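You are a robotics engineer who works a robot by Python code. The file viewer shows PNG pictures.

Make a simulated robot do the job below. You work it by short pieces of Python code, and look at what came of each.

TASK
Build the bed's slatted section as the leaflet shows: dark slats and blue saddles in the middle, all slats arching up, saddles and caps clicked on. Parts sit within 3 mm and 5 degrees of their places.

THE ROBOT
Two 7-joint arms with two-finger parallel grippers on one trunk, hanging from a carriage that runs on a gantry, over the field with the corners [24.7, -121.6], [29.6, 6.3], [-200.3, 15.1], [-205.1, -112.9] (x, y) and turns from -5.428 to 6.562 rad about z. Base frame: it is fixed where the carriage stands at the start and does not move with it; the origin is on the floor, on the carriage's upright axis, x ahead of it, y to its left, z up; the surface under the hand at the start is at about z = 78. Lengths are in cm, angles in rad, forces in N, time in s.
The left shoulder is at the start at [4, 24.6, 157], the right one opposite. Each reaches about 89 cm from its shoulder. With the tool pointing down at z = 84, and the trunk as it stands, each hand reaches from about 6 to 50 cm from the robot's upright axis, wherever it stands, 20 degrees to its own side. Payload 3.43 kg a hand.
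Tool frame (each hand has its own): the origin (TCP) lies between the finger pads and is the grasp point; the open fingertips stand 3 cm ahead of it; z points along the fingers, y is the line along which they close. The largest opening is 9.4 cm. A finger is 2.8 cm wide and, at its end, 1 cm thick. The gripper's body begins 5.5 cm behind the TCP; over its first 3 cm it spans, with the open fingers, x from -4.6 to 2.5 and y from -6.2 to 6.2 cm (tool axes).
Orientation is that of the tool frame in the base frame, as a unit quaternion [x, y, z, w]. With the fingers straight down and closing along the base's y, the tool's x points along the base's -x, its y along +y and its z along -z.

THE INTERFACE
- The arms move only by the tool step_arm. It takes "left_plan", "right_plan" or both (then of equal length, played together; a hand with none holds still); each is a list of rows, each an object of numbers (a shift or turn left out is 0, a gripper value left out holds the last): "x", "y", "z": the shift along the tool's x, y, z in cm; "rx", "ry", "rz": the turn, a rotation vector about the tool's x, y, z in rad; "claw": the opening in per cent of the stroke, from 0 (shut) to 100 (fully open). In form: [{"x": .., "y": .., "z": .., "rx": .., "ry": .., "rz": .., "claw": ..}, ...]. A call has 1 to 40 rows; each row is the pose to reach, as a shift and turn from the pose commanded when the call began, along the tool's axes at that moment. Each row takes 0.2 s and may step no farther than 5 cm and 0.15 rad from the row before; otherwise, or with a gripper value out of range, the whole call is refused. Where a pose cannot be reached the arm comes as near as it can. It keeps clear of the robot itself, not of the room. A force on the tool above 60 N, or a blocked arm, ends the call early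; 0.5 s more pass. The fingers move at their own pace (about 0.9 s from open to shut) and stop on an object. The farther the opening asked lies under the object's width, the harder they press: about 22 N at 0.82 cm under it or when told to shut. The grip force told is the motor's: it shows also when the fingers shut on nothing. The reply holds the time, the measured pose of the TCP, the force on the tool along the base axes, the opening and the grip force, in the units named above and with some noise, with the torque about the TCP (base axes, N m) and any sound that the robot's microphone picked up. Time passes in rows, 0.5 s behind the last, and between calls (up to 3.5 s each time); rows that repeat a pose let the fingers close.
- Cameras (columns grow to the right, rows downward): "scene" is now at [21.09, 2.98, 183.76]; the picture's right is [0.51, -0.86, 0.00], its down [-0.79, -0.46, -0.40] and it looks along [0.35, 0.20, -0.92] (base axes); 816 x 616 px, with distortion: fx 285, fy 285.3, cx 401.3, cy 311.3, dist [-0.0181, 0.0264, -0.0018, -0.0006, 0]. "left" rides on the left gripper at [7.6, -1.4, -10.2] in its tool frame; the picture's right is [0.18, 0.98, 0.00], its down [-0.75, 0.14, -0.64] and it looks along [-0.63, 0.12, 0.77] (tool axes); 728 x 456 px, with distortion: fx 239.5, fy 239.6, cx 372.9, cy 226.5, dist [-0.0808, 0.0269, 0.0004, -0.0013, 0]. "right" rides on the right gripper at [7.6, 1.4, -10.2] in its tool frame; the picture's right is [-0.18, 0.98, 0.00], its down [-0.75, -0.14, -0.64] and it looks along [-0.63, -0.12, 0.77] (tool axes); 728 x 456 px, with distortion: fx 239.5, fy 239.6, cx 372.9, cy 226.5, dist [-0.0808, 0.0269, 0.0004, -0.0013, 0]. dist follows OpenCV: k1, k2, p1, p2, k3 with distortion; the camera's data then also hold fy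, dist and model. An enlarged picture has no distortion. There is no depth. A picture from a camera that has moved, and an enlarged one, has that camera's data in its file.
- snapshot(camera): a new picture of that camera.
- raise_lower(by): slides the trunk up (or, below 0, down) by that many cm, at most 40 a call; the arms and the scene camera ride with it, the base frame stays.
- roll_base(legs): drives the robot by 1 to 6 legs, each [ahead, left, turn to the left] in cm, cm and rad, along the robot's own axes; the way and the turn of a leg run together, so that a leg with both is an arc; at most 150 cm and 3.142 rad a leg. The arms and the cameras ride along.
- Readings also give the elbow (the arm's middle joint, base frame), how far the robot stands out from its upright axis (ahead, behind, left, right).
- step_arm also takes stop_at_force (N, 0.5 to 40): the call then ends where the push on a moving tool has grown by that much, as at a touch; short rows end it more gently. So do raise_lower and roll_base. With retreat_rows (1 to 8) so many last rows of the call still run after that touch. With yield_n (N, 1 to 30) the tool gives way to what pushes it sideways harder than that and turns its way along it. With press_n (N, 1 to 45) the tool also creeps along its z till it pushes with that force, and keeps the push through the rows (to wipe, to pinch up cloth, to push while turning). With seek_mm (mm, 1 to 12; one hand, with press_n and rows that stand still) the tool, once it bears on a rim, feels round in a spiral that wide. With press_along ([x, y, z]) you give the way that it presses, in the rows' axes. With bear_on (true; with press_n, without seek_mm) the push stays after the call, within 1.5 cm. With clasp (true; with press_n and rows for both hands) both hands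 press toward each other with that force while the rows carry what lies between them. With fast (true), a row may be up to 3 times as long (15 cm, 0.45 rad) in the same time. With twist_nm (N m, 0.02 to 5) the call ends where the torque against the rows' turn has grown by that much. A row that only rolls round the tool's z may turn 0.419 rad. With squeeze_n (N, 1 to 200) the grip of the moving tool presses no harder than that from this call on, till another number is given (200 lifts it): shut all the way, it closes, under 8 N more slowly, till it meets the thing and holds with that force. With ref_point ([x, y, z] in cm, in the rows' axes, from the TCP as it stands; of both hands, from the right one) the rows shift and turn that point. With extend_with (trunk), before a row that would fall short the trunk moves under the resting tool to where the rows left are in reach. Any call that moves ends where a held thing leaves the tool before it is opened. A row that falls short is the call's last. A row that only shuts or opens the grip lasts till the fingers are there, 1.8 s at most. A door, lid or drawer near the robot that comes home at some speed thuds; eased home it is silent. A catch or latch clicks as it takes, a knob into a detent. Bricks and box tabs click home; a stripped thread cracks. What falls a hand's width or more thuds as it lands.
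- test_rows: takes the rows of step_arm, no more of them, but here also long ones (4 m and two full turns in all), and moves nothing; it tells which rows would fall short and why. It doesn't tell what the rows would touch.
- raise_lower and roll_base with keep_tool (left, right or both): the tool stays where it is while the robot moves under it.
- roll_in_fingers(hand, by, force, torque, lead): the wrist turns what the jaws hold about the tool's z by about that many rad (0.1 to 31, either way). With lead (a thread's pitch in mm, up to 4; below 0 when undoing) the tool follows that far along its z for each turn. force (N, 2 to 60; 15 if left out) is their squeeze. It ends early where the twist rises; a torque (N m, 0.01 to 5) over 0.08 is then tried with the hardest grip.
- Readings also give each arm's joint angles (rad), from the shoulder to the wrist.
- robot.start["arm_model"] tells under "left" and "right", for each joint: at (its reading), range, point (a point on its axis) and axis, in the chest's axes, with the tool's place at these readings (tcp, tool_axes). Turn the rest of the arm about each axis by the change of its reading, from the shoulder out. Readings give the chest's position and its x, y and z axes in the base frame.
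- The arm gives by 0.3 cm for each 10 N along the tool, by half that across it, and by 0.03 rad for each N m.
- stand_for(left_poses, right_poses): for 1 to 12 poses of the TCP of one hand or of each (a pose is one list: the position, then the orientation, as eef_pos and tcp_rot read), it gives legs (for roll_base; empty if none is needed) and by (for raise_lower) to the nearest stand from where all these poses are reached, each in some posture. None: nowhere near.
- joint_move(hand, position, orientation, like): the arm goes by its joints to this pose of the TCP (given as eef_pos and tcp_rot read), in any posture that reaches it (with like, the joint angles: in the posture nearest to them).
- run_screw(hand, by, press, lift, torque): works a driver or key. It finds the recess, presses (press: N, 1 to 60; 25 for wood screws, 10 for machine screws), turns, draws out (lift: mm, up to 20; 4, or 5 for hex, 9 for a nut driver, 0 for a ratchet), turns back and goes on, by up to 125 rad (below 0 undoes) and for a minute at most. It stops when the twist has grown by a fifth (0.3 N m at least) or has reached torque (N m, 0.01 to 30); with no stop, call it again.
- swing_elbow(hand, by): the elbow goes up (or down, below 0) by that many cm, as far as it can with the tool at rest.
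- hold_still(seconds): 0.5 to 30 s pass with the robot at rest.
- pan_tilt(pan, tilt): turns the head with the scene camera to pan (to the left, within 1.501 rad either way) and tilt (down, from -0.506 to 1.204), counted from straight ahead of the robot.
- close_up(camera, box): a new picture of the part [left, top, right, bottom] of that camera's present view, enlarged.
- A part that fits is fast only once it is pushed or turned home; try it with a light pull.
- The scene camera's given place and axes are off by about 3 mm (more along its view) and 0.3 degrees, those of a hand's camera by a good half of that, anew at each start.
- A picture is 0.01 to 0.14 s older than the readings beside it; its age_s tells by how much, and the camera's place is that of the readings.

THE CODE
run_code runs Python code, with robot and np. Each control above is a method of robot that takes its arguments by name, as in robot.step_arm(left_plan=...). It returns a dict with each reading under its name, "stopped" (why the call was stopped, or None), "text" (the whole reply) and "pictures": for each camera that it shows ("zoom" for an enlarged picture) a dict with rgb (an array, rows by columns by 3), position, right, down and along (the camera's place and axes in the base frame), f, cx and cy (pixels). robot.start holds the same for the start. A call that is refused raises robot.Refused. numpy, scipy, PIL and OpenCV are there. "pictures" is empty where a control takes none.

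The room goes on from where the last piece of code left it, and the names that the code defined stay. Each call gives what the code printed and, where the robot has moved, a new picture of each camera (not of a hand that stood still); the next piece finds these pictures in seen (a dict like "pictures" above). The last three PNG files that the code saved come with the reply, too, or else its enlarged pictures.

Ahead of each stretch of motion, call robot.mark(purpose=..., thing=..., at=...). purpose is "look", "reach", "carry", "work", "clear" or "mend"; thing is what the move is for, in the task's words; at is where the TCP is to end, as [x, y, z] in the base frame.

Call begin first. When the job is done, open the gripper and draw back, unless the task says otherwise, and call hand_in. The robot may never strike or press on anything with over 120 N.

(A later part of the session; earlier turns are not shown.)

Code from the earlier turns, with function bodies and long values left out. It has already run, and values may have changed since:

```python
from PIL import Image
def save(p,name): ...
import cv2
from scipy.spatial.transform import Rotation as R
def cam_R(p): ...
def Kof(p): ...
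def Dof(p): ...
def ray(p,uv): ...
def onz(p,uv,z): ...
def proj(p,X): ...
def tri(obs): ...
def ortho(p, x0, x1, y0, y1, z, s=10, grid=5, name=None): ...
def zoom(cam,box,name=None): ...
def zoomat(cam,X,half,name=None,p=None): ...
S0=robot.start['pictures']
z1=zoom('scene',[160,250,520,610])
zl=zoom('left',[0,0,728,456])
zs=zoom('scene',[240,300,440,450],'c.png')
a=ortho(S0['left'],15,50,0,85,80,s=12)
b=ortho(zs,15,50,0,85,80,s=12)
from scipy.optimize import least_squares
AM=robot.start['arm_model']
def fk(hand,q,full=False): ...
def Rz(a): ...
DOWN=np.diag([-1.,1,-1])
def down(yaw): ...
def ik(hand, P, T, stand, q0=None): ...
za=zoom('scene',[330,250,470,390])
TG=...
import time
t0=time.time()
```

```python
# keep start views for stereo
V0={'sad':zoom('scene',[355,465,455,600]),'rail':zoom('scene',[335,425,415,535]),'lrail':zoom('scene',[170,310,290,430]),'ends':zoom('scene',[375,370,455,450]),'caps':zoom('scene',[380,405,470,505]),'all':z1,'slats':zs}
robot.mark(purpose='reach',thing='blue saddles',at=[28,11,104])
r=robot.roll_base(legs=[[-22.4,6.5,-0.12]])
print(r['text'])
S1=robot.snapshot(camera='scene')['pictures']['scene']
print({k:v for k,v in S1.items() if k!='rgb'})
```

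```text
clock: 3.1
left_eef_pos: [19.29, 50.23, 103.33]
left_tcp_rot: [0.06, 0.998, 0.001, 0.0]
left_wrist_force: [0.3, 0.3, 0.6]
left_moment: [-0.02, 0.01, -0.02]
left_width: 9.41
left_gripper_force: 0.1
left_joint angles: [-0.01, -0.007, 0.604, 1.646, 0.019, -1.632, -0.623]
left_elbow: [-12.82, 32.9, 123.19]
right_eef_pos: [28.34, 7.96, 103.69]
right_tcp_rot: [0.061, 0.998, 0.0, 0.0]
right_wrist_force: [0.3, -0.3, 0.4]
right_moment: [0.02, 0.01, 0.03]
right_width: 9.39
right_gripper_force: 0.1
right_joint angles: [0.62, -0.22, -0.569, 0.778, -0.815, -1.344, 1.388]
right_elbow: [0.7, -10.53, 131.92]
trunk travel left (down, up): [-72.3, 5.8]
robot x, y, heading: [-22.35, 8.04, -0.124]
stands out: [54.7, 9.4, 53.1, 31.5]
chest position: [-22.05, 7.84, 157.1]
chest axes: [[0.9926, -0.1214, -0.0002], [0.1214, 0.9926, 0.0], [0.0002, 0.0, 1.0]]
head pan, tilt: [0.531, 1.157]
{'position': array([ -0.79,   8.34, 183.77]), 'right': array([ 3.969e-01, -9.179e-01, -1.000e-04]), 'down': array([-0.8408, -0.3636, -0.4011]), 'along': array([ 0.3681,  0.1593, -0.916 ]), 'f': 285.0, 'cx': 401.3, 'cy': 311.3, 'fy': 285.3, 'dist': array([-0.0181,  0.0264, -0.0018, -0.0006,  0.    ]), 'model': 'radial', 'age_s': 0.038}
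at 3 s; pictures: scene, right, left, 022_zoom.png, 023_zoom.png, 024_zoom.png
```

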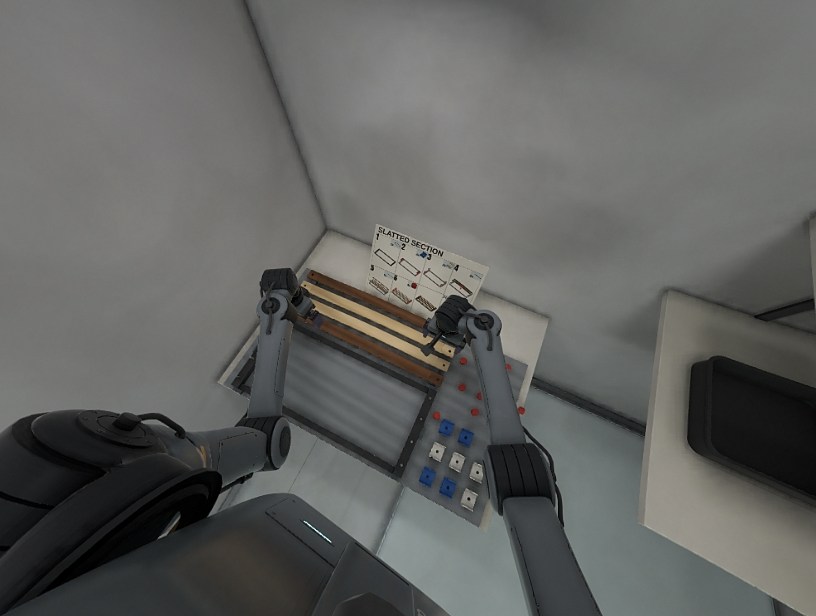

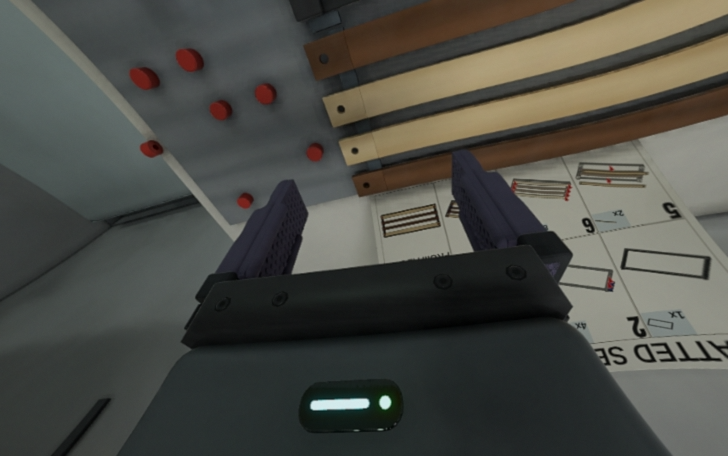

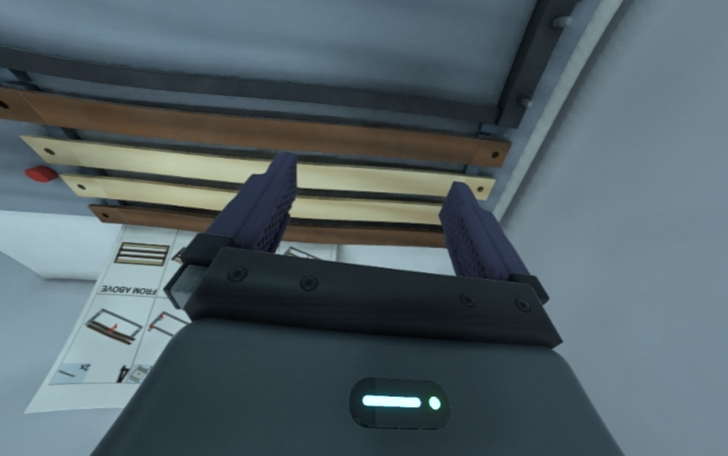

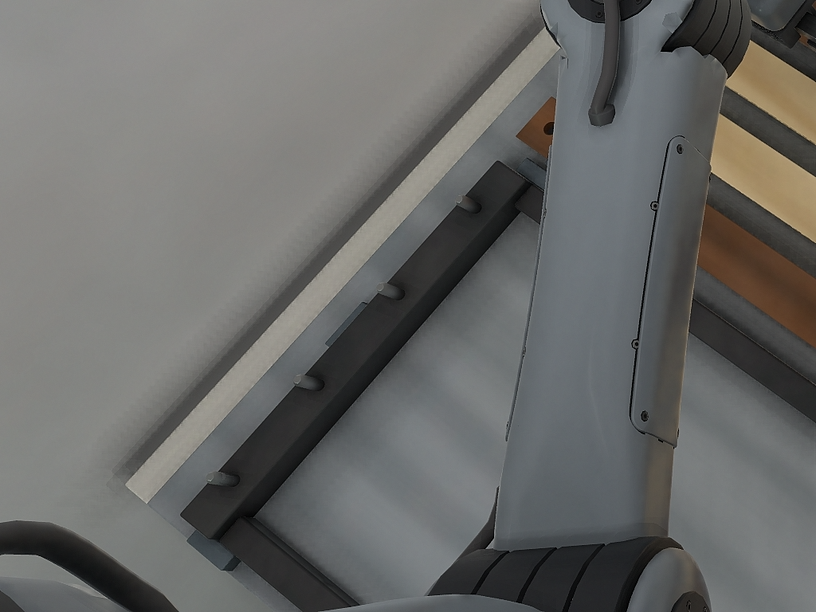

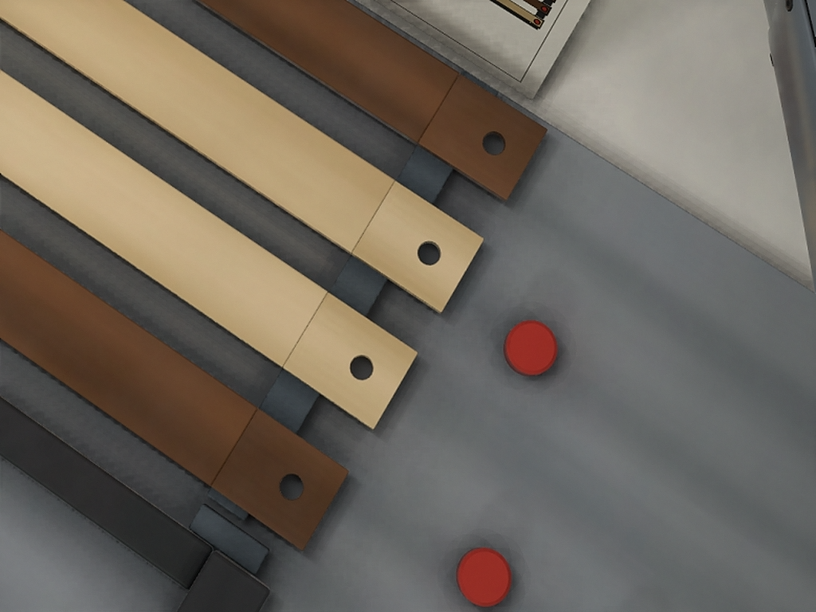

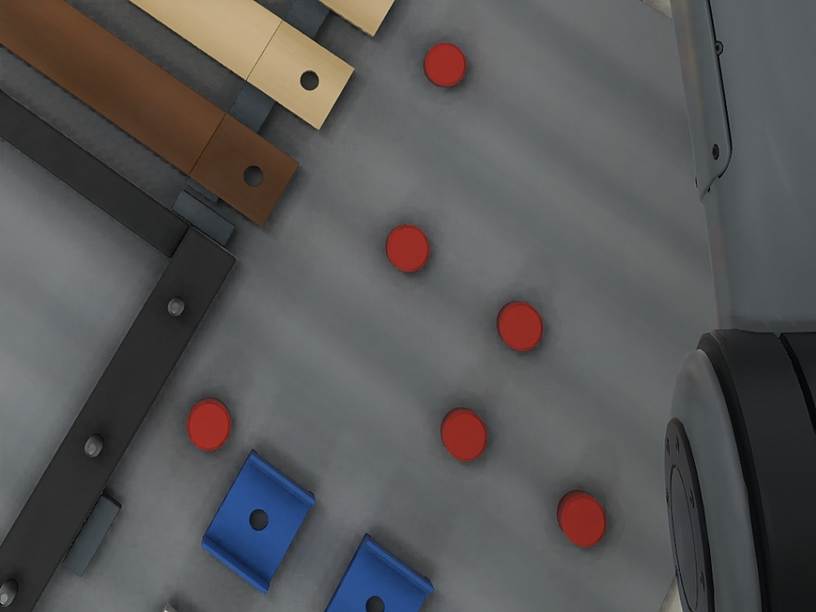

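```python
P1=dict(seen)
c1=zoom('right',[110,120,200,176],'a.png')
c2=zoom('scene',[490,385,555,434],'b.png')
V1={'sad':zoom('scene',[405,415,505,520]),'rail':zoom('scene',[370,375,470,490]),'lrail':zoom('scene',[205,320,305,410]),'caps':zoom('scene',[425,345,540,430]),'slats':zoom('scene',[285,255,465,395]),'all':zoom('scene',[200,220,560,540])}
ortho(V1['all'],-20,55,-35,80,78,s=9,name='c.png')
```

```text
at 3 s; pictures: a.png, b.png, c.png
```

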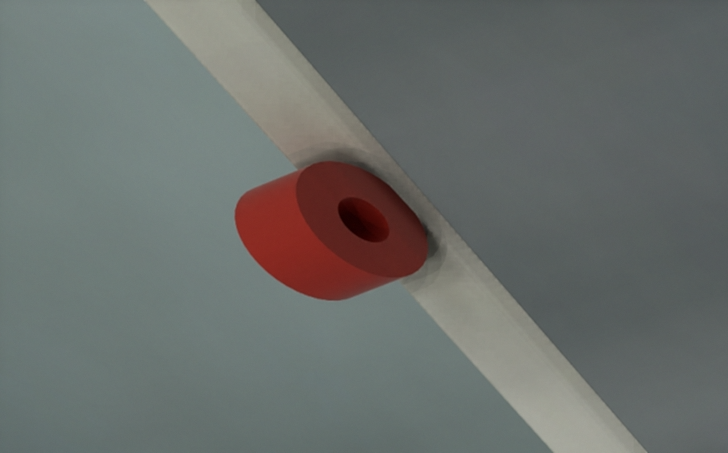

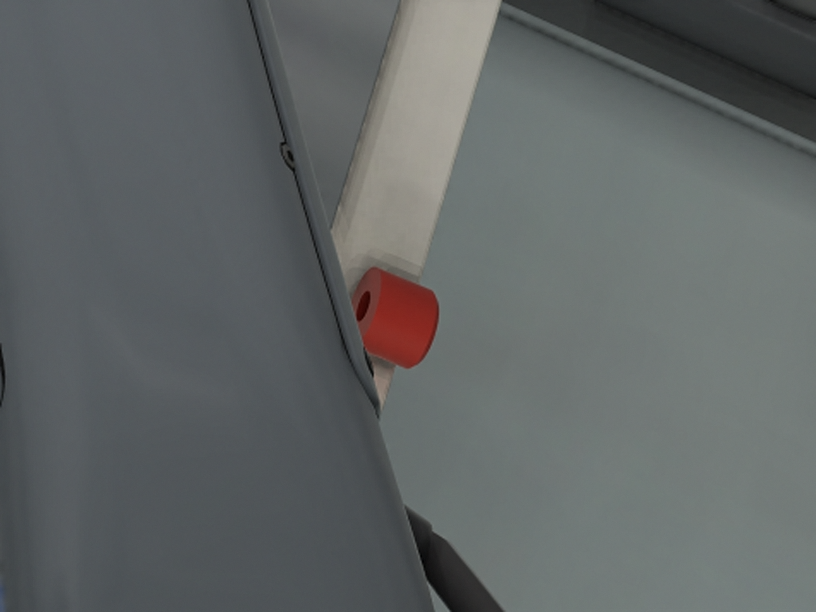

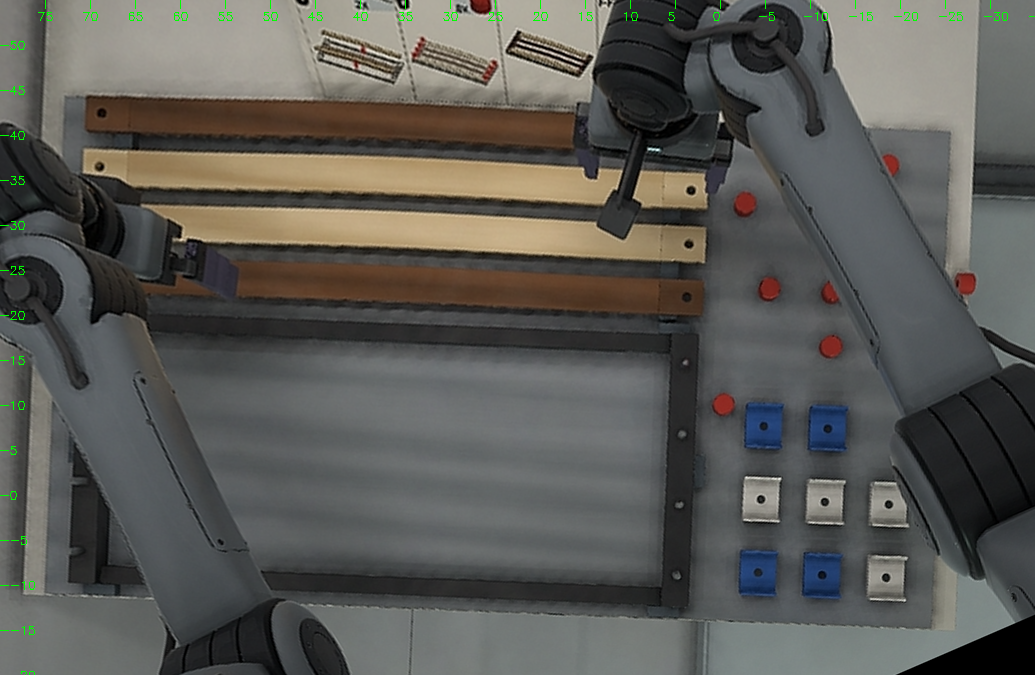

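```python
save(V0['sad'],'a.png');save(V1['sad'],'b.png');save(V1['rail'],'c.png')
```

```text
at 3 s; pictures: a.png, b.png, c.png
```

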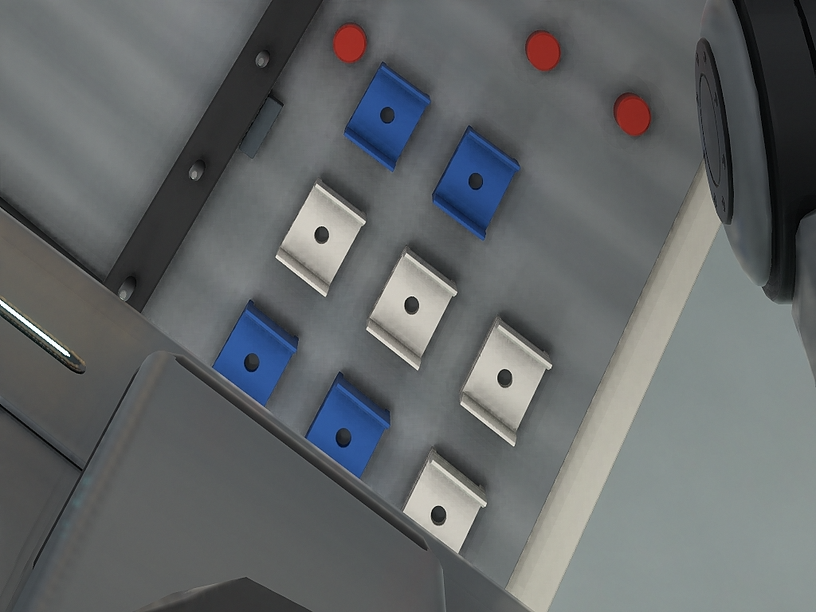

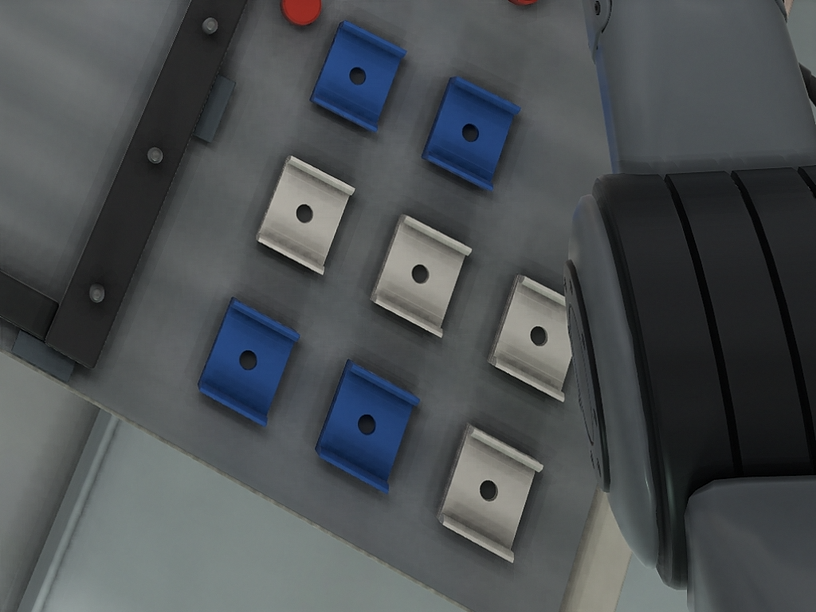

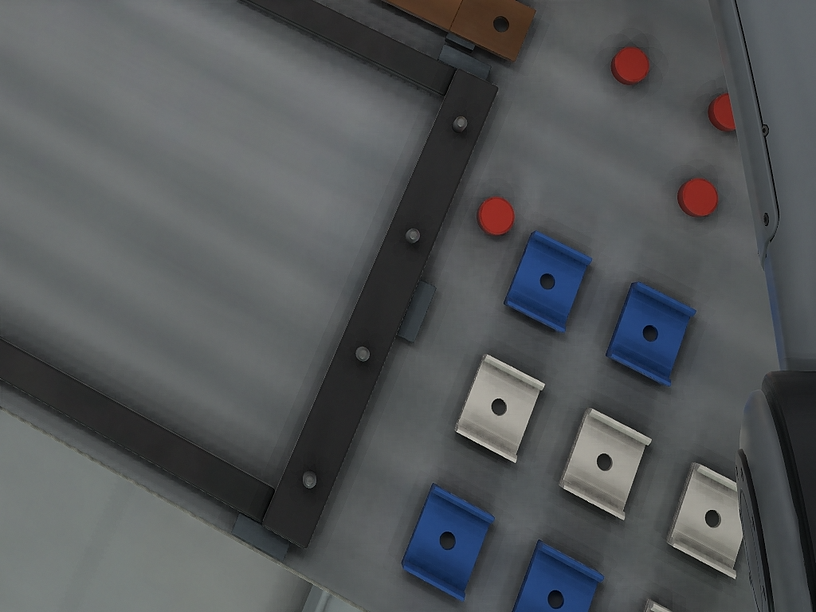

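```python
np.set_printoptions(precision=2,suppress=True,linewidth=150)
a,b=V0['sad'],V1['sad']
sad_px={'b1':((387.3,115.5),(357.5,76)),'b2':((475.7,181.3),(470.5,133)),'w1':((321.5,235),(304.5,213.5)),'w2':((411.5,305.5),(420,273.7)),'w3':((505,378),(539,336)),'b3':((251.5,362.5),(248.3,360)),'b4':((343.5,437.5),(367,424.7)),'w4':((438.3,515.3),(488.3,490))}
SAD={}
for k,(u,v) in sad_px.items():
    SAD[k],res=tri([(a,u),(b,v)]);print(k,SAD[k],res)
for n,u,v in [('pin2',(261,61),(210,26)),('pin3',(194,174),(154.5,156)),('pin4',(123,294),(96,296))]:
    print(n,tri([(a,u),(b,v)]))
print('pin1',tri([(V0['rail'],(473.5,169.5)),(V1['rail'],(460.5,122))]))
print('rail corner',tri([(V0['rail'],(529,123)),(V1['rail'],(498,87))]))
print('lip corners w2',tri([(a,(456,293)),(b,(471,252))]),tri([(a,(408,249)),(b,(404,215))]),tri([(a,(367,329)),(b,(371,301))]),tri([(a,(418,370)),(b,(441,336))]))
print('cap',tri([(V0['rail'],(504,277)),(V1['rail'],(497,214.5))]))
print('slat1 hole',tri([(V0['rail'],(545.3,49)),(V1['rail'],(501,24))]))
save(V1['slats'],'a.png')
a_=ortho(V1['slats'],15,50,-2,75,80,s=13);b_=ortho(P1['right'],15,50,-2,75,80,s=13);c_=ortho(P1['left'],15,50,-2,75,80,s=13)
Image.fromarray(np.vstack([a_,c_])).save('b.png')
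save(V1['lrail'],'c.png')
```

```text
b1 [ 7.46 -4.75 79.71] [0.01 0.01]
b2 [  7.18 -11.77  79.62] [0.02 0.02]
w1 [-0.53 -4.43 79.73] [0.01 0.01]
w2 [ -0.8  -11.41  79.77] [0.01 0.01]
w3 [ -1.08 -18.45  79.63] [0.02 0.02]
b3 [-8.52 -4.11 79.79] [0.02 0.02]
b4 [ -8.82 -11.14  79.66] [0.02 0.02]
w4 [ -9.07 -18.08  79.77] [0. 0.]
pin2 (array([ 6.33,  4.32, 83.16]), array([0.02, 0.02]))
pin3 (array([-1.16,  4.64, 83.33]), array([0.01, 0.01]))
pin4 (array([-8.72,  4.92, 83.19]), array([0.04, 0.04]))
pin1 (array([13.86,  4.02, 83.6 ]), array([0.02, 0.02]))
rail corner (array([17.38,  2.46, 80.72]), array([0.03, 0.03]))
lip corners w2 (array([  1.35, -13.5 ,  80.49]), array([0.05, 0.05])) (array([ 1.63, -9.72, 79.39]), array([0.03, 0.03])) (array([-3.18, -9.39, 80.22]), array([0.11, 0.11])) (array([ -3.21, -13.24,  80.93]), array([0.01, 0.01]))
cap (array([ 9.86, -0.32, 80.67]), array([0., 0.]))
slat1 hole (array([21.32,  3.7 , 80.78]), array([0., 0.]))
at 3 s; pictures: a.png, b.png, c.png
```

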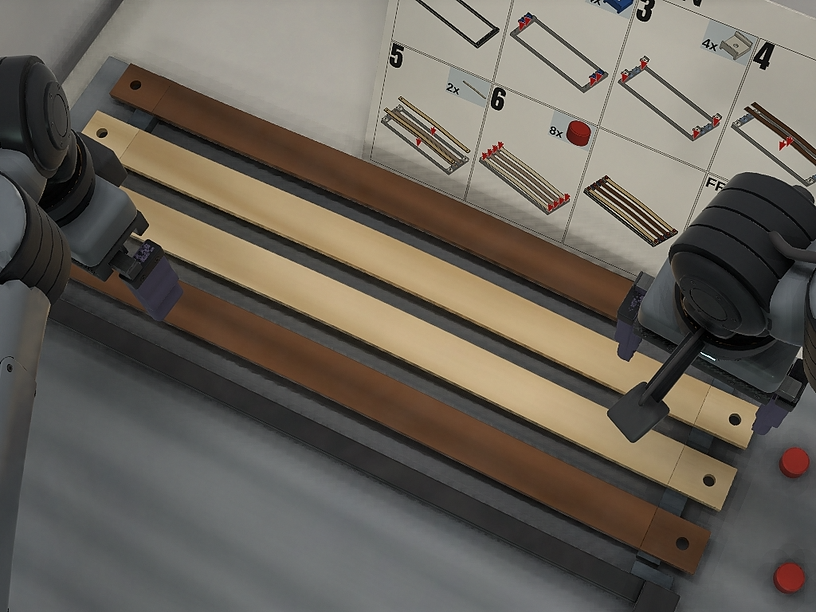

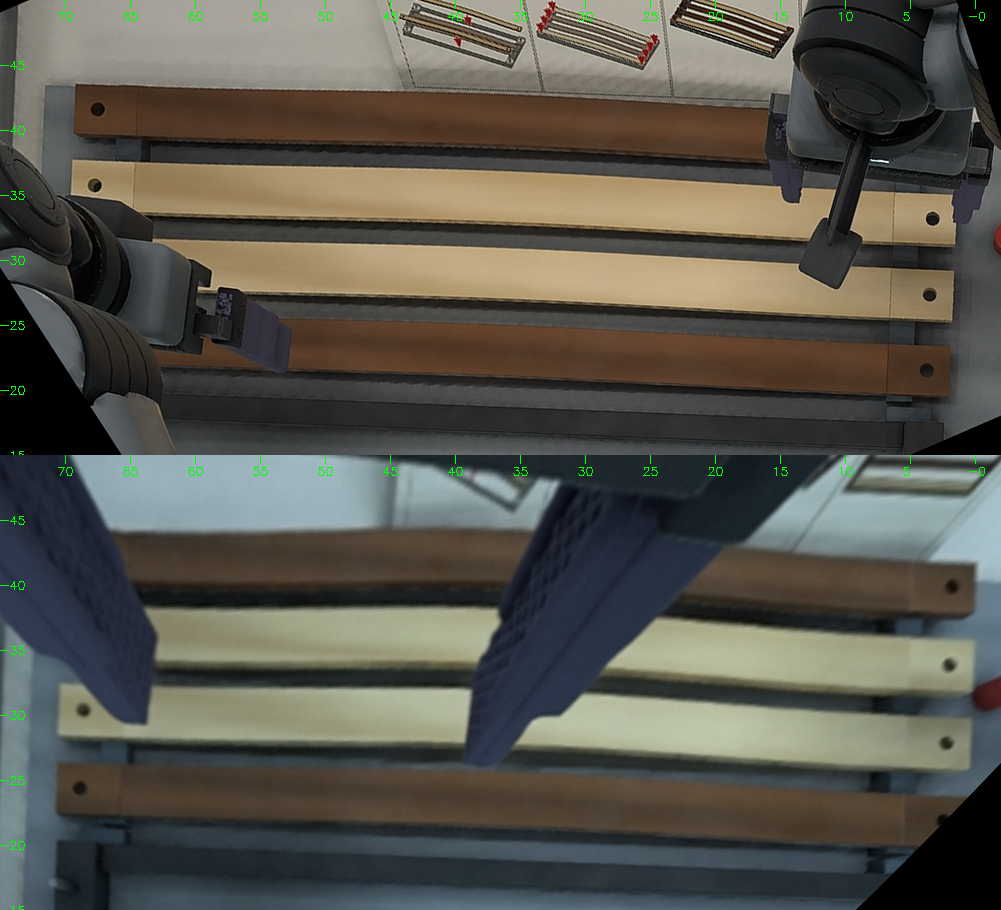

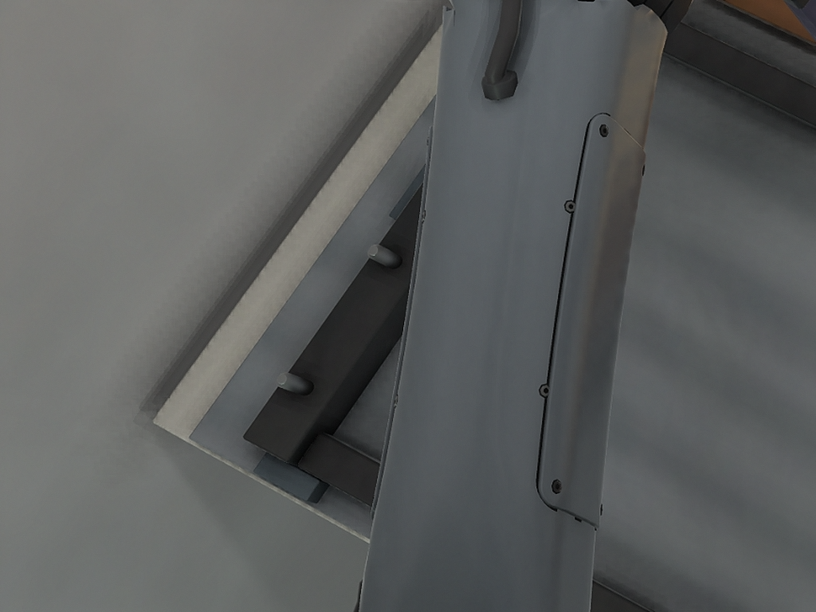

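```python
TG=[('left',(-8.5,-4,82),0),('left',(7.5,-5,82),0),('left',(-1,-11.5,82),0),('left',(-6,68,83),0),('left',(-6,68,92),0),('left',(16.5,68,83),0),('left',(22.5,-5,82),0),('left',(16,-12,82),0),('left',(32,-2.5,82),0),('left',(40.5,36,84),-np.pi/2),('left',(40.5,36,84),np.pi/2),('left',(-7.5,36,84),-np.pi/2),('left',(-7.5,36,84),np.pi/2),('right',(-9,-18,82),0),('right',(-9,4,92),0),('right',(36,-18,82),0),('right',(32,-2.5,82),0)]
for st in [(-22.05,7.84,-0.122,z) for z in(143,141,138)]:
    o=[ik(h,P,down(yaw),st) for h,P,yaw in TG]
    print(st,' '.join('%.2f'%(x[2]) if x[1]<.1 else 'E%.1f'%x[1] for x in o))
```

```text
(-22.05, 7.84, -0.122, 143) 0.46 0.32 0.21 0.45 0.29 0.69 0.17 0.03 E1.4 0.50 0.54 0.33 0.26 0.56 0.35 E0.5 0.22
(-22.05, 7.84, -0.122, 141) 0.47 0.32 0.22 0.37 0.23 0.64 0.19 0.07 E0.3 0.56 0.54 0.29 0.25 0.50 0.30 0.36 0.27
(-22.05, 7.84, -0.122, 138) 0.43 0.31 0.23 0.37 0.15 0.49 0.20 0.09 0.12 0.65 0.51 0.29 0.26 0.40 0.21 0.44 0.31
at 3 s; pictures: none, as the robot has not moved
```

```python
robot.mark(purpose='reach',thing='blue saddles',at=[28.3,8,88.7])
r=robot.raise_lower(by=-15)
print(r['text']); LAST=r
```

```text
clock: 5.5
left_eef_pos: [19.23, 50.16, 88.22]
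left_tcp_rot: [0.06, 0.998, 0.001, 0.0]
left_wrist_force: [0.1, -0.2, -0.4]
left_moment: [0.0, 0.01, 0.0]
left_width: 9.41
left_gripper_force: 0.0
left_joint angles: [-0.012, -0.007, 0.604, 1.648, 0.019, -1.635, -0.623]
left_elbow: [-12.88, 33.16, 108.2]
right_eef_pos: [28.26, 7.74, 88.85]
right_tcp_rot: [0.061, 0.998, 0.0, 0.0]
right_wrist_force: [0.4, -0.4, -0.5]
right_moment: [0.01, 0.0, -0.02]
right_width: 9.39
right_gripper_force: 0.0
right_joint angles: [0.62, -0.22, -0.567, 0.78, -0.815, -1.346, 1.388]
right_elbow: [0.99, -10.47, 116.64]
trunk travel left (down, up): [-57.3, 20.8]
robot x, y, heading: [-22.11, 7.62, -0.123]
stands out: [54.7, 9.4, 53.1, 31.5]
chest position: [-22.11, 7.98, 142.05]
chest axes: [[0.9926, -0.1215, 0.0001], [0.1215, 0.9926, 0.0], [-0.0001, 0.0, 1.0]]
head pan, tilt: [0.531, 1.157]
at 6 s; pictures: scene, right, left
```

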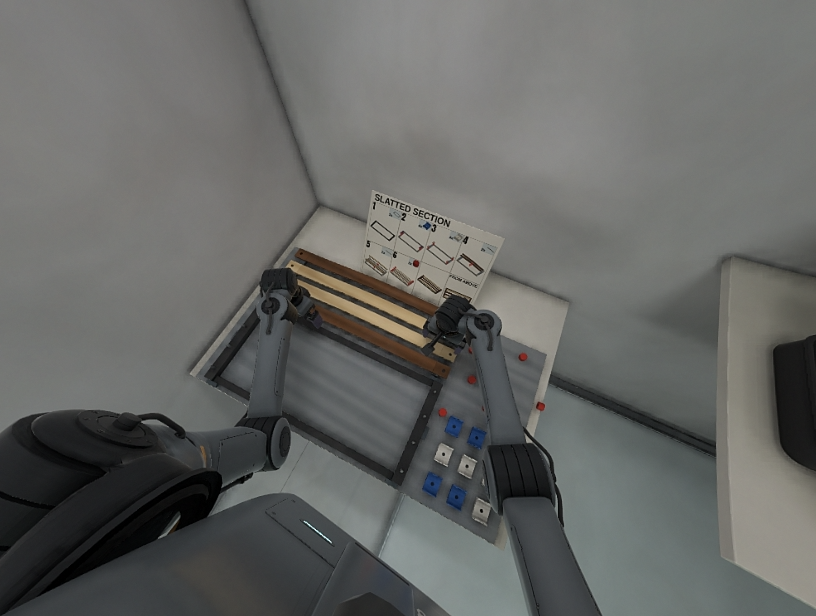

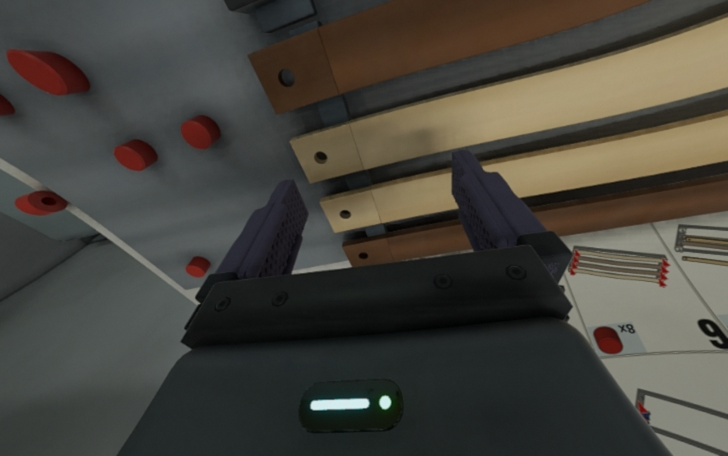

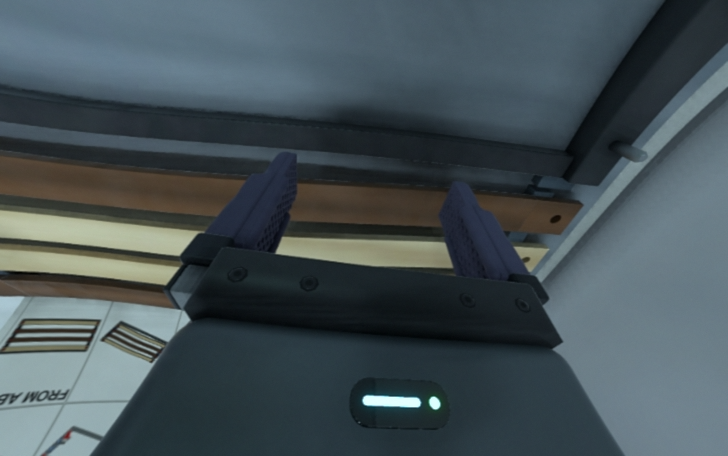

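```python
P2=dict(seen)
for c in('right','scene'):
    for i in range(4):
        r=robot.snapshot(camera=c);p=r['pictures'][c];print(c,p['position'],np.array2string(p['along'],precision=4),np.array2string(p['right'],precision=4))
print(r.keys(), r['text'])
l2=zoom('left',[540,110,680,240],'a.png')
r2=zoom('right',[100,0,420,280],'b.png')
r2f=zoom('left',[230,130,520,300],'c.png')
```

```text
right [21.05 10.23 99.05] [ 0.6115 -0.1939 -0.7671] [0.3026 0.9531 0.0004]
right [21.05 10.23 99.05] [ 0.6115 -0.1939 -0.7671] [0.3026 0.9531 0.0004]
right [21.05 10.23 99.05] [ 0.6115 -0.1939 -0.7671] [0.3026 0.9531 0.0004]
right [21.05 10.23 99.05] [ 0.6115 -0.1939 -0.7671] [0.3026 0.9531 0.0004]
scene [ -0.83   8.36 168.78] [ 0.3684  0.1592 -0.9159] [ 0.3968 -0.9179  0.    ]
scene [ -0.83   8.36 168.78] [ 0.3684  0.1592 -0.9159] [ 0.3968 -0.9179  0.    ]
scene [ -0.83   8.36 168.78] [ 0.3684  0.1592 -0.9159] [ 0.3968 -0.9179  0.    ]
scene [ -0.83   8.36 168.78] [ 0.3684  0.1592 -0.9159] [ 0.3968 -0.9179  0.    ]
dict_keys(['stopped', 'text', 'taken', 'pictures']) taken
at 6 s; pictures: a.png, b.png, c.png
```

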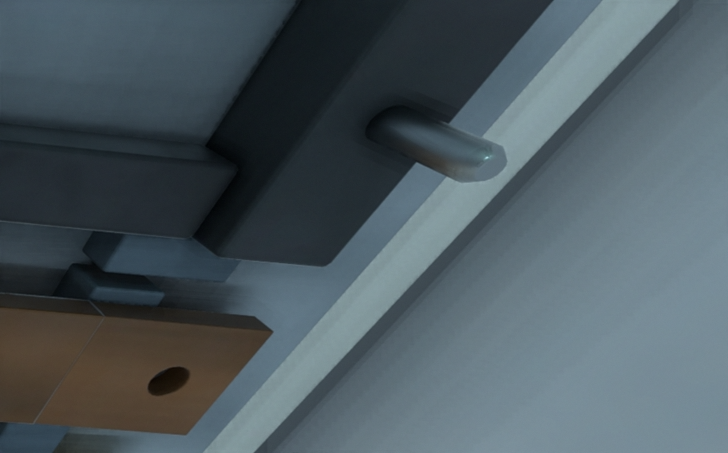

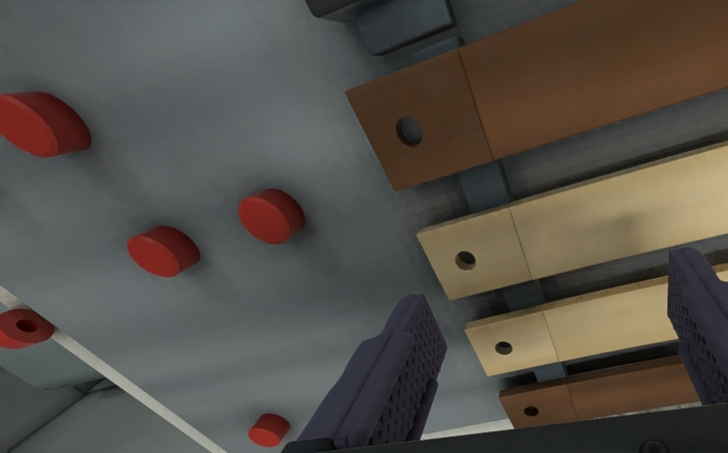

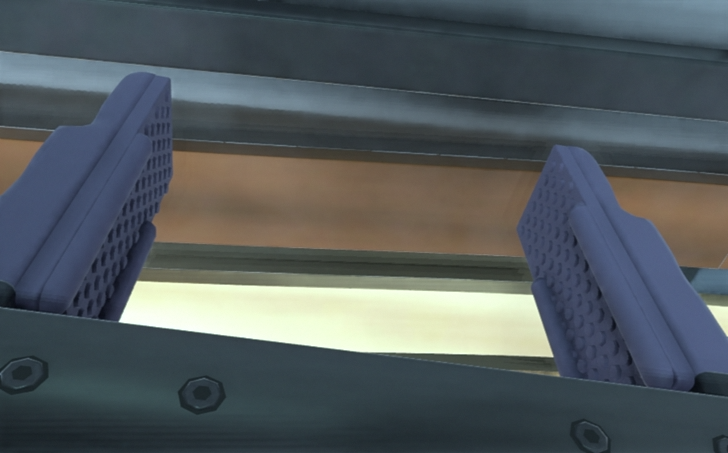

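```python
from scipy.ndimage import map_coordinates, gaussian_filter
def sample(p,X,sig=0.8):
    key='_g%g'%sig
    if key not in p: p[key]=gaussian_filter(np.asarray(p['rgb']).astype(float),(sig,sig,0))
    X=np.asarray(X,float);uv=proj(p,X.reshape(-1,3))
    return np.stack([map_coordinates(p[key][...,c],[uv[:,1],uv[:,0]],order=1,mode='nearest') for c in range(3)],-1).reshape(X.shape[:-1]+(3,))
def circ_score(p,c,rad,d=0.04,ang=None,ax=None):
    if ang is None: ang=np.linspace(0,2*np.pi,48,endpoint=False)
    e=np.stack([np.cos(ang),np.sin(ang),0*ang],1)
    if ax is not None: e=e@ax.T
    c=np.atleast_2d(c)[:,None,:]
    a=sample(p,c+e*(rad+d));b=sample(p,c+e*(rad-d))
    return np.sqrt(np.linalg.norm(a-b,axis=-1)).mean(-1)
def fit_circle(p,c,rads,span=0.6,ang=None,d=0.04):
    c=np.array(c,float);best=None
    for step,sp in((0.05,span),(0.01,0.06)):
        g=np.arange(-sp,sp+1e-6,step);G=np.stack(np.meshgrid(g,g,[0.],indexing='ij'),-1).reshape(-1,3)
        best=None
        for rad in rads:
            s=circ_score(p,c+G,rad,d,ang);i=s.argmax()
            if best is None or s[i]>best[0]:best=(s[i],c+G[i],rad)
        c=best[1]
    return c,best[2],best[0]
def draw(p,items,name=None,scale=1):
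    im=np.ascontiguousarray(np.asarray(p['rgb']).astype('uint8')).copy()
    if scale!=1: im=cv2.resize(im,None,fx=scale,fy=scale,interpolation=cv2.INTER_CUBIC)
    for it in items:
        uv=(proj(p,it)+.5)*scale-.5
        for u,v in uv:
            if 0<=u<im.shape[1] and 0<=v<im.shape[0]: cv2.circle(im,(int(round(u)),int(round(v))),1 if len(uv)<5 else 0,(0,255,0),-1)
    if name: Image.fromarray(im).save(name)
    return im
def ring(c,rad,n=40):
    a=np.linspace(0,2*np.pi,n,endpoint=False);return np.array(c)+rad*np.stack([np.cos(a),np.sin(a),0*a],1)
LY=-0.040
ex=np.array([np.cos(LY),np.sin(LY),0]);ey=np.array([-np.sin(LY),np.cos(LY),0]);ez=np.array([0,0,1.])
for i in range(3):
    g=np.array([21.32,3.7,80.7])+6*i*ex;obs={}
    for n,p in[('V0',V0['ends']),('V1',V1['slats']),('R1',P1['right']),('R2',r2)]:
        c,rad,s=fit_circle(p,g,[.44,.47,.5],span=0.7,d=0.06);obs[n]=(p,tuple(proj(p,c)[0]));print(i,n,c,rad,round(s,1))
    print('  scene',tri([obs['V0'],obs['V1']]),'right',tri([obs['R1'],obs['R2']]),'all',tri(list(obs.values())))
```

```text
0 V0 [21.34  3.76 80.7 ] 0.5 5.7
0 V1 [21.36  3.74 80.7 ] 0.5 5.4
0 R1 [21.41  3.95 80.7 ] 0.5 3.2
0 R2 [21.49  3.96 80.7 ] 0.5 5.2
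  scene (array([21.34,  3.75, 80.8 ]), array([0.01, 0.01])) right (array([21.45,  3.94, 80.66]), array([0.04, 0.04])) all (array([21.43,  3.78, 80.15]), array([0.09, 0.07, 0.07, 0.07]))
1 V0 [27.13  3.52 80.7 ] 0.5 13.2
1 V1 [27.14  3.52 80.7 ] 0.5 9.2
1 R1 [27.27  3.79 80.7 ] 0.47 6.6
1 R2 [27.43  3.75 80.7 ] 0.5 8.9
  scene (array([27.12,  3.52, 80.74]), array([0., 0.])) right (array([27.18,  3.93, 81.31]), array([0.04, 0.04])) all (array([27.29,  3.61, 80.47]), array([0.17, 0.14, 0.13, 0.22]))
2 V0 [32.92  3.29 80.7 ] 0.5 13.0
2 V1 [32.94  3.29 80.7 ] 0.5 10.9
2 R1 [33.18  3.51 80.7 ] 0.47 6.8
2 R2 [33.38  3.51 80.7 ] 0.5 9.9
  scene (array([32.91,  3.29, 80.78]), array([0., 0.])) right (array([33.02,  3.65, 81.19]), array([0.05, 0.05])) all (array([33.  ,  3.45, 80.97]), array([0.19, 0.2 , 0.14, 0.25]))
at 6 s; pictures: none, as the robot has not moved
```

```python
from scipy.spatial.transform import Slerp
def mountR(h):
    s=1 if h=='right' else -1
    rt=np.array([-s*0.1846,0.9828,0]);al=np.array([-0.6428*0.9828,-s*0.6428*0.1846,0.766]);return np.stack([rt,np.cross(al,rt),al],1)
MP={'right':np.array([7.6,1.43,-10.22]),'left':np.array([7.6,-1.43,-10.22])}
def tcp_of(h,p):
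    T=R.from_matrix(cam_R(p)@mountR(h).T).as_matrix();return np.array(p['position'])-T@MP[h],T
def snap(h): return robot.snapshot(camera=h)['pictures'][h]
def tcp(h): return tcp_of(h,snap(h))
def show(h):
    P,T=tcp(h);e=R.from_matrix(T@DOWN.T).as_rotvec();print(h,'TCP',P,'rot',np.array2string(e,precision=4))
def curve(pts,rad=3.):
    pts=[np.array(p,float) for p in pts];out=[pts[0]];tag=[0.]
    n=len(pts)
    for i in range(1,n-1):
        a,b,c=pts[i-1],pts[i],pts[i+1];la,lc=np.linalg.norm(b-a),np.linalg.norm(c-b)
        rr=rad[i-1] if np.ndim(rad) else rad
        ra,rc=min(rr,la*(.5 if i>1 else .9)),min(rr,lc*(.5 if i<n-2 else .9))
        p0=b+(a-b)*ra/max(la,1e-9);p2=b+(c-b)*rc/max(lc,1e-9)
        for t in np.linspace(0,1,13):
            out.append((1-t)**2*p0+2*t*(1-t)*b+t*t*p2);tag.append(i-(1-t)**2*ra/max(la,1e-9)+t*t*rc/max(lc,1e-9))
    out.append(pts[-1]);tag.append(n-1.)
    return np.array(out),np.array(tag)
def plan(h,wps,v=18.,rad=3.,n=None,start=None,claw=None,w=0.55,cspan=(0,.7)):
    # wps: list of (P,T); claw=(from,to) in cm or None
    P0,T0=start if start is not None else tcp(h)
    pts=[P0]+[np.array(x[0],float) for x in wps];Ts=[T0]+[x[1] for x in wps]
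    C,tag=curve(pts,rad);sl=Slerp(np.arange(len(Ts)),R.from_matrix(Ts))
    Rs=sl(np.clip(tag,0,len(Ts)-1));da=(Rs[1:]*Rs[:-1].inv()).magnitude()
    dt=np.maximum(np.linalg.norm(np.diff(C,axis=0),axis=1)/v,da/w)+1e-9;S=np.r_[0,np.cumsum(dt)];L=S[-1]
    ta=min(0.6,max(L,0.3))
    if n is None: n=max(2,int(np.ceil((L+ta)/0.2)))
    Tt=n*0.2;ta=min(ta,Tt/2);tt=np.linspace(0,Tt,400);vv=np.minimum(1,np.minimum(tt,Tt-tt)/ta);vv=vv*vv*(3-2*vv);ss=np.cumsum(vv);ss=ss/ss[-1]*L
    rows=[]
    for k in range(1,n+1):
        s=np.interp(k*0.2,tt,ss);P=np.array([np.interp(s,S,C[:,j]) for j in range(3)]);T=sl(np.clip(np.interp(s,S,tag),0,len(Ts)-1)).as_matrix()
        d=T0.T@(P-P0);rv=R.from_matrix(T0.T@T).as_rotvec()
        row=dict(x=d[0],y=d[1],z=d[2],rx=rv[0],ry=rv[1],rz=rv[2]);row={a:round(float(b),4) for a,b in row.items()}
        if claw is not None:
            f=np.clip((k/n-cspan[0])/(cspan[1]-cspan[0]),0,1)
            row['claw']=float(np.clip((claw[0]+(claw[1]-claw[0])*f)/9.4*100,0,100))
        rows.append(row)
    return rows
LOG=[]
def step(h,rows,quiet=False,**kw):
    global LAST
    r=robot.step_arm(**{h+'_plan':rows},**kw);LAST=r
    rep(r,h,quiet);return r
KNOWN=('clock','left_','right_','trunk travel','robot x','stands out','chest','head pan')
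def rep(r,h,quiet=False):
    if h in r['pictures']:
        P,T=tcp_of(h,r['pictures'][h]);LOG.append((h,T.T@(np.array(r[h+'_eef_pos'])-P),(R.from_matrix(T).inv()*R.from_quat(r[h+'_tcp_rot'])).as_rotvec()))
    if quiet:return
    extra=[l for l in r['text'].split('\n') if not l.startswith(KNOWN)]
    print('t',r['clock'],'stopped',r['stopped'],'F',r[h+'_wrist_force'],'M',r[h+'_moment'],'w',r[h+'_width'],'g',r[h+'_gripper_force'],'q',np.array(r[h+'_joint angles']),'elb',r[h+'_elbow'],'chest',r['chest position'][2],extra)
    show(h)
def test(h,rows):
    t=robot.test_rows(**{h+'_plan':rows});print(t['text']);return t
show('right');show('left')
TD=down(LY)
g=SAD['b2']
rows=plan('right',[((g[0]+3,g[1]+2.8,88.8),TD),((g[0],g[1]+0.1,86.0),TD)],claw=(9.4,5.4),rad=6)
print(len(rows));t=test('right',rows)
robot.mark(purpose='reach',thing='blue saddle',at=[g[0],g[1],81.8])
r=step('right',rows)
```

```text
right TCP [28.4   7.9  88.82] rot [ 0.0008  0.0015 -0.1218]
left TCP [19.17 50.09 88.32] rot [-0.0007  0.0003 -0.1223]
12
every row is in reach
t 8.7 stopped None F [0.7, 0.1, -0.3] M [0.02, 0.0, -0.02] w 5.39 g 0.1 q [-0.19  0.03 -0.07  1.76 -1.18 -1.56  1.18] elb [-24.54, -17.3, 108.35] chest 142.09 ["right joints allow a turn about the tool's z of: [3.84, -4.363]"]
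right TCP [  7.18 -11.8   85.78] rot [-0.0055  0.0003 -0.045 ]
at 9 s; pictures: scene, right
```

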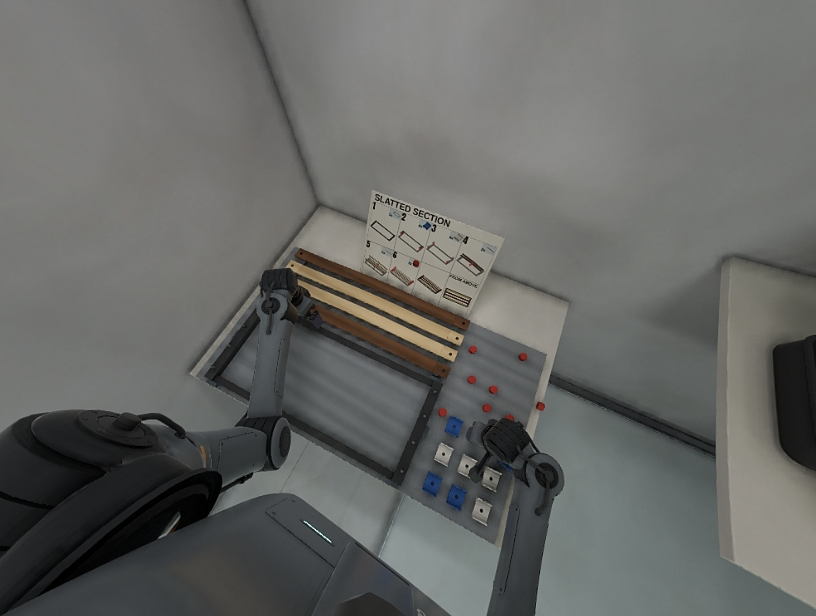

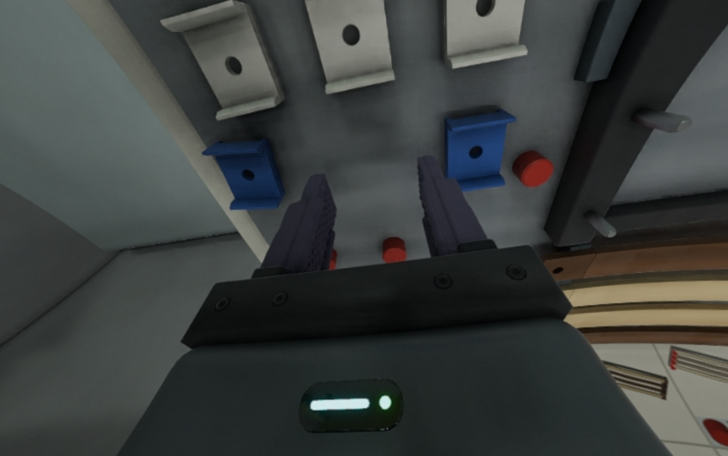

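```python
P3=dict(seen)
V3={'all':zoom('scene',[400,330,570,540]),'ends':zoom('scene',[425,310,495,390]),'rail':zoom('scene',[375,370,470,490])}
r3=zoom('right',[150,0,720,290])
a_=ortho(V3['all'],-15,45,-32,10,79.7,s=12);b_=ortho(P3['right'],-15,45,-32,10,79.7,s=12)
Image.fromarray(np.hstack([a_,b_])).save('a.png')
r3b=zoom('right',[190,125,320,215],'b.png')
r3c=zoom('right',[430,95,560,200],'c.png')
```

```text
at 9 s; pictures: a.png, b.png, c.png
```

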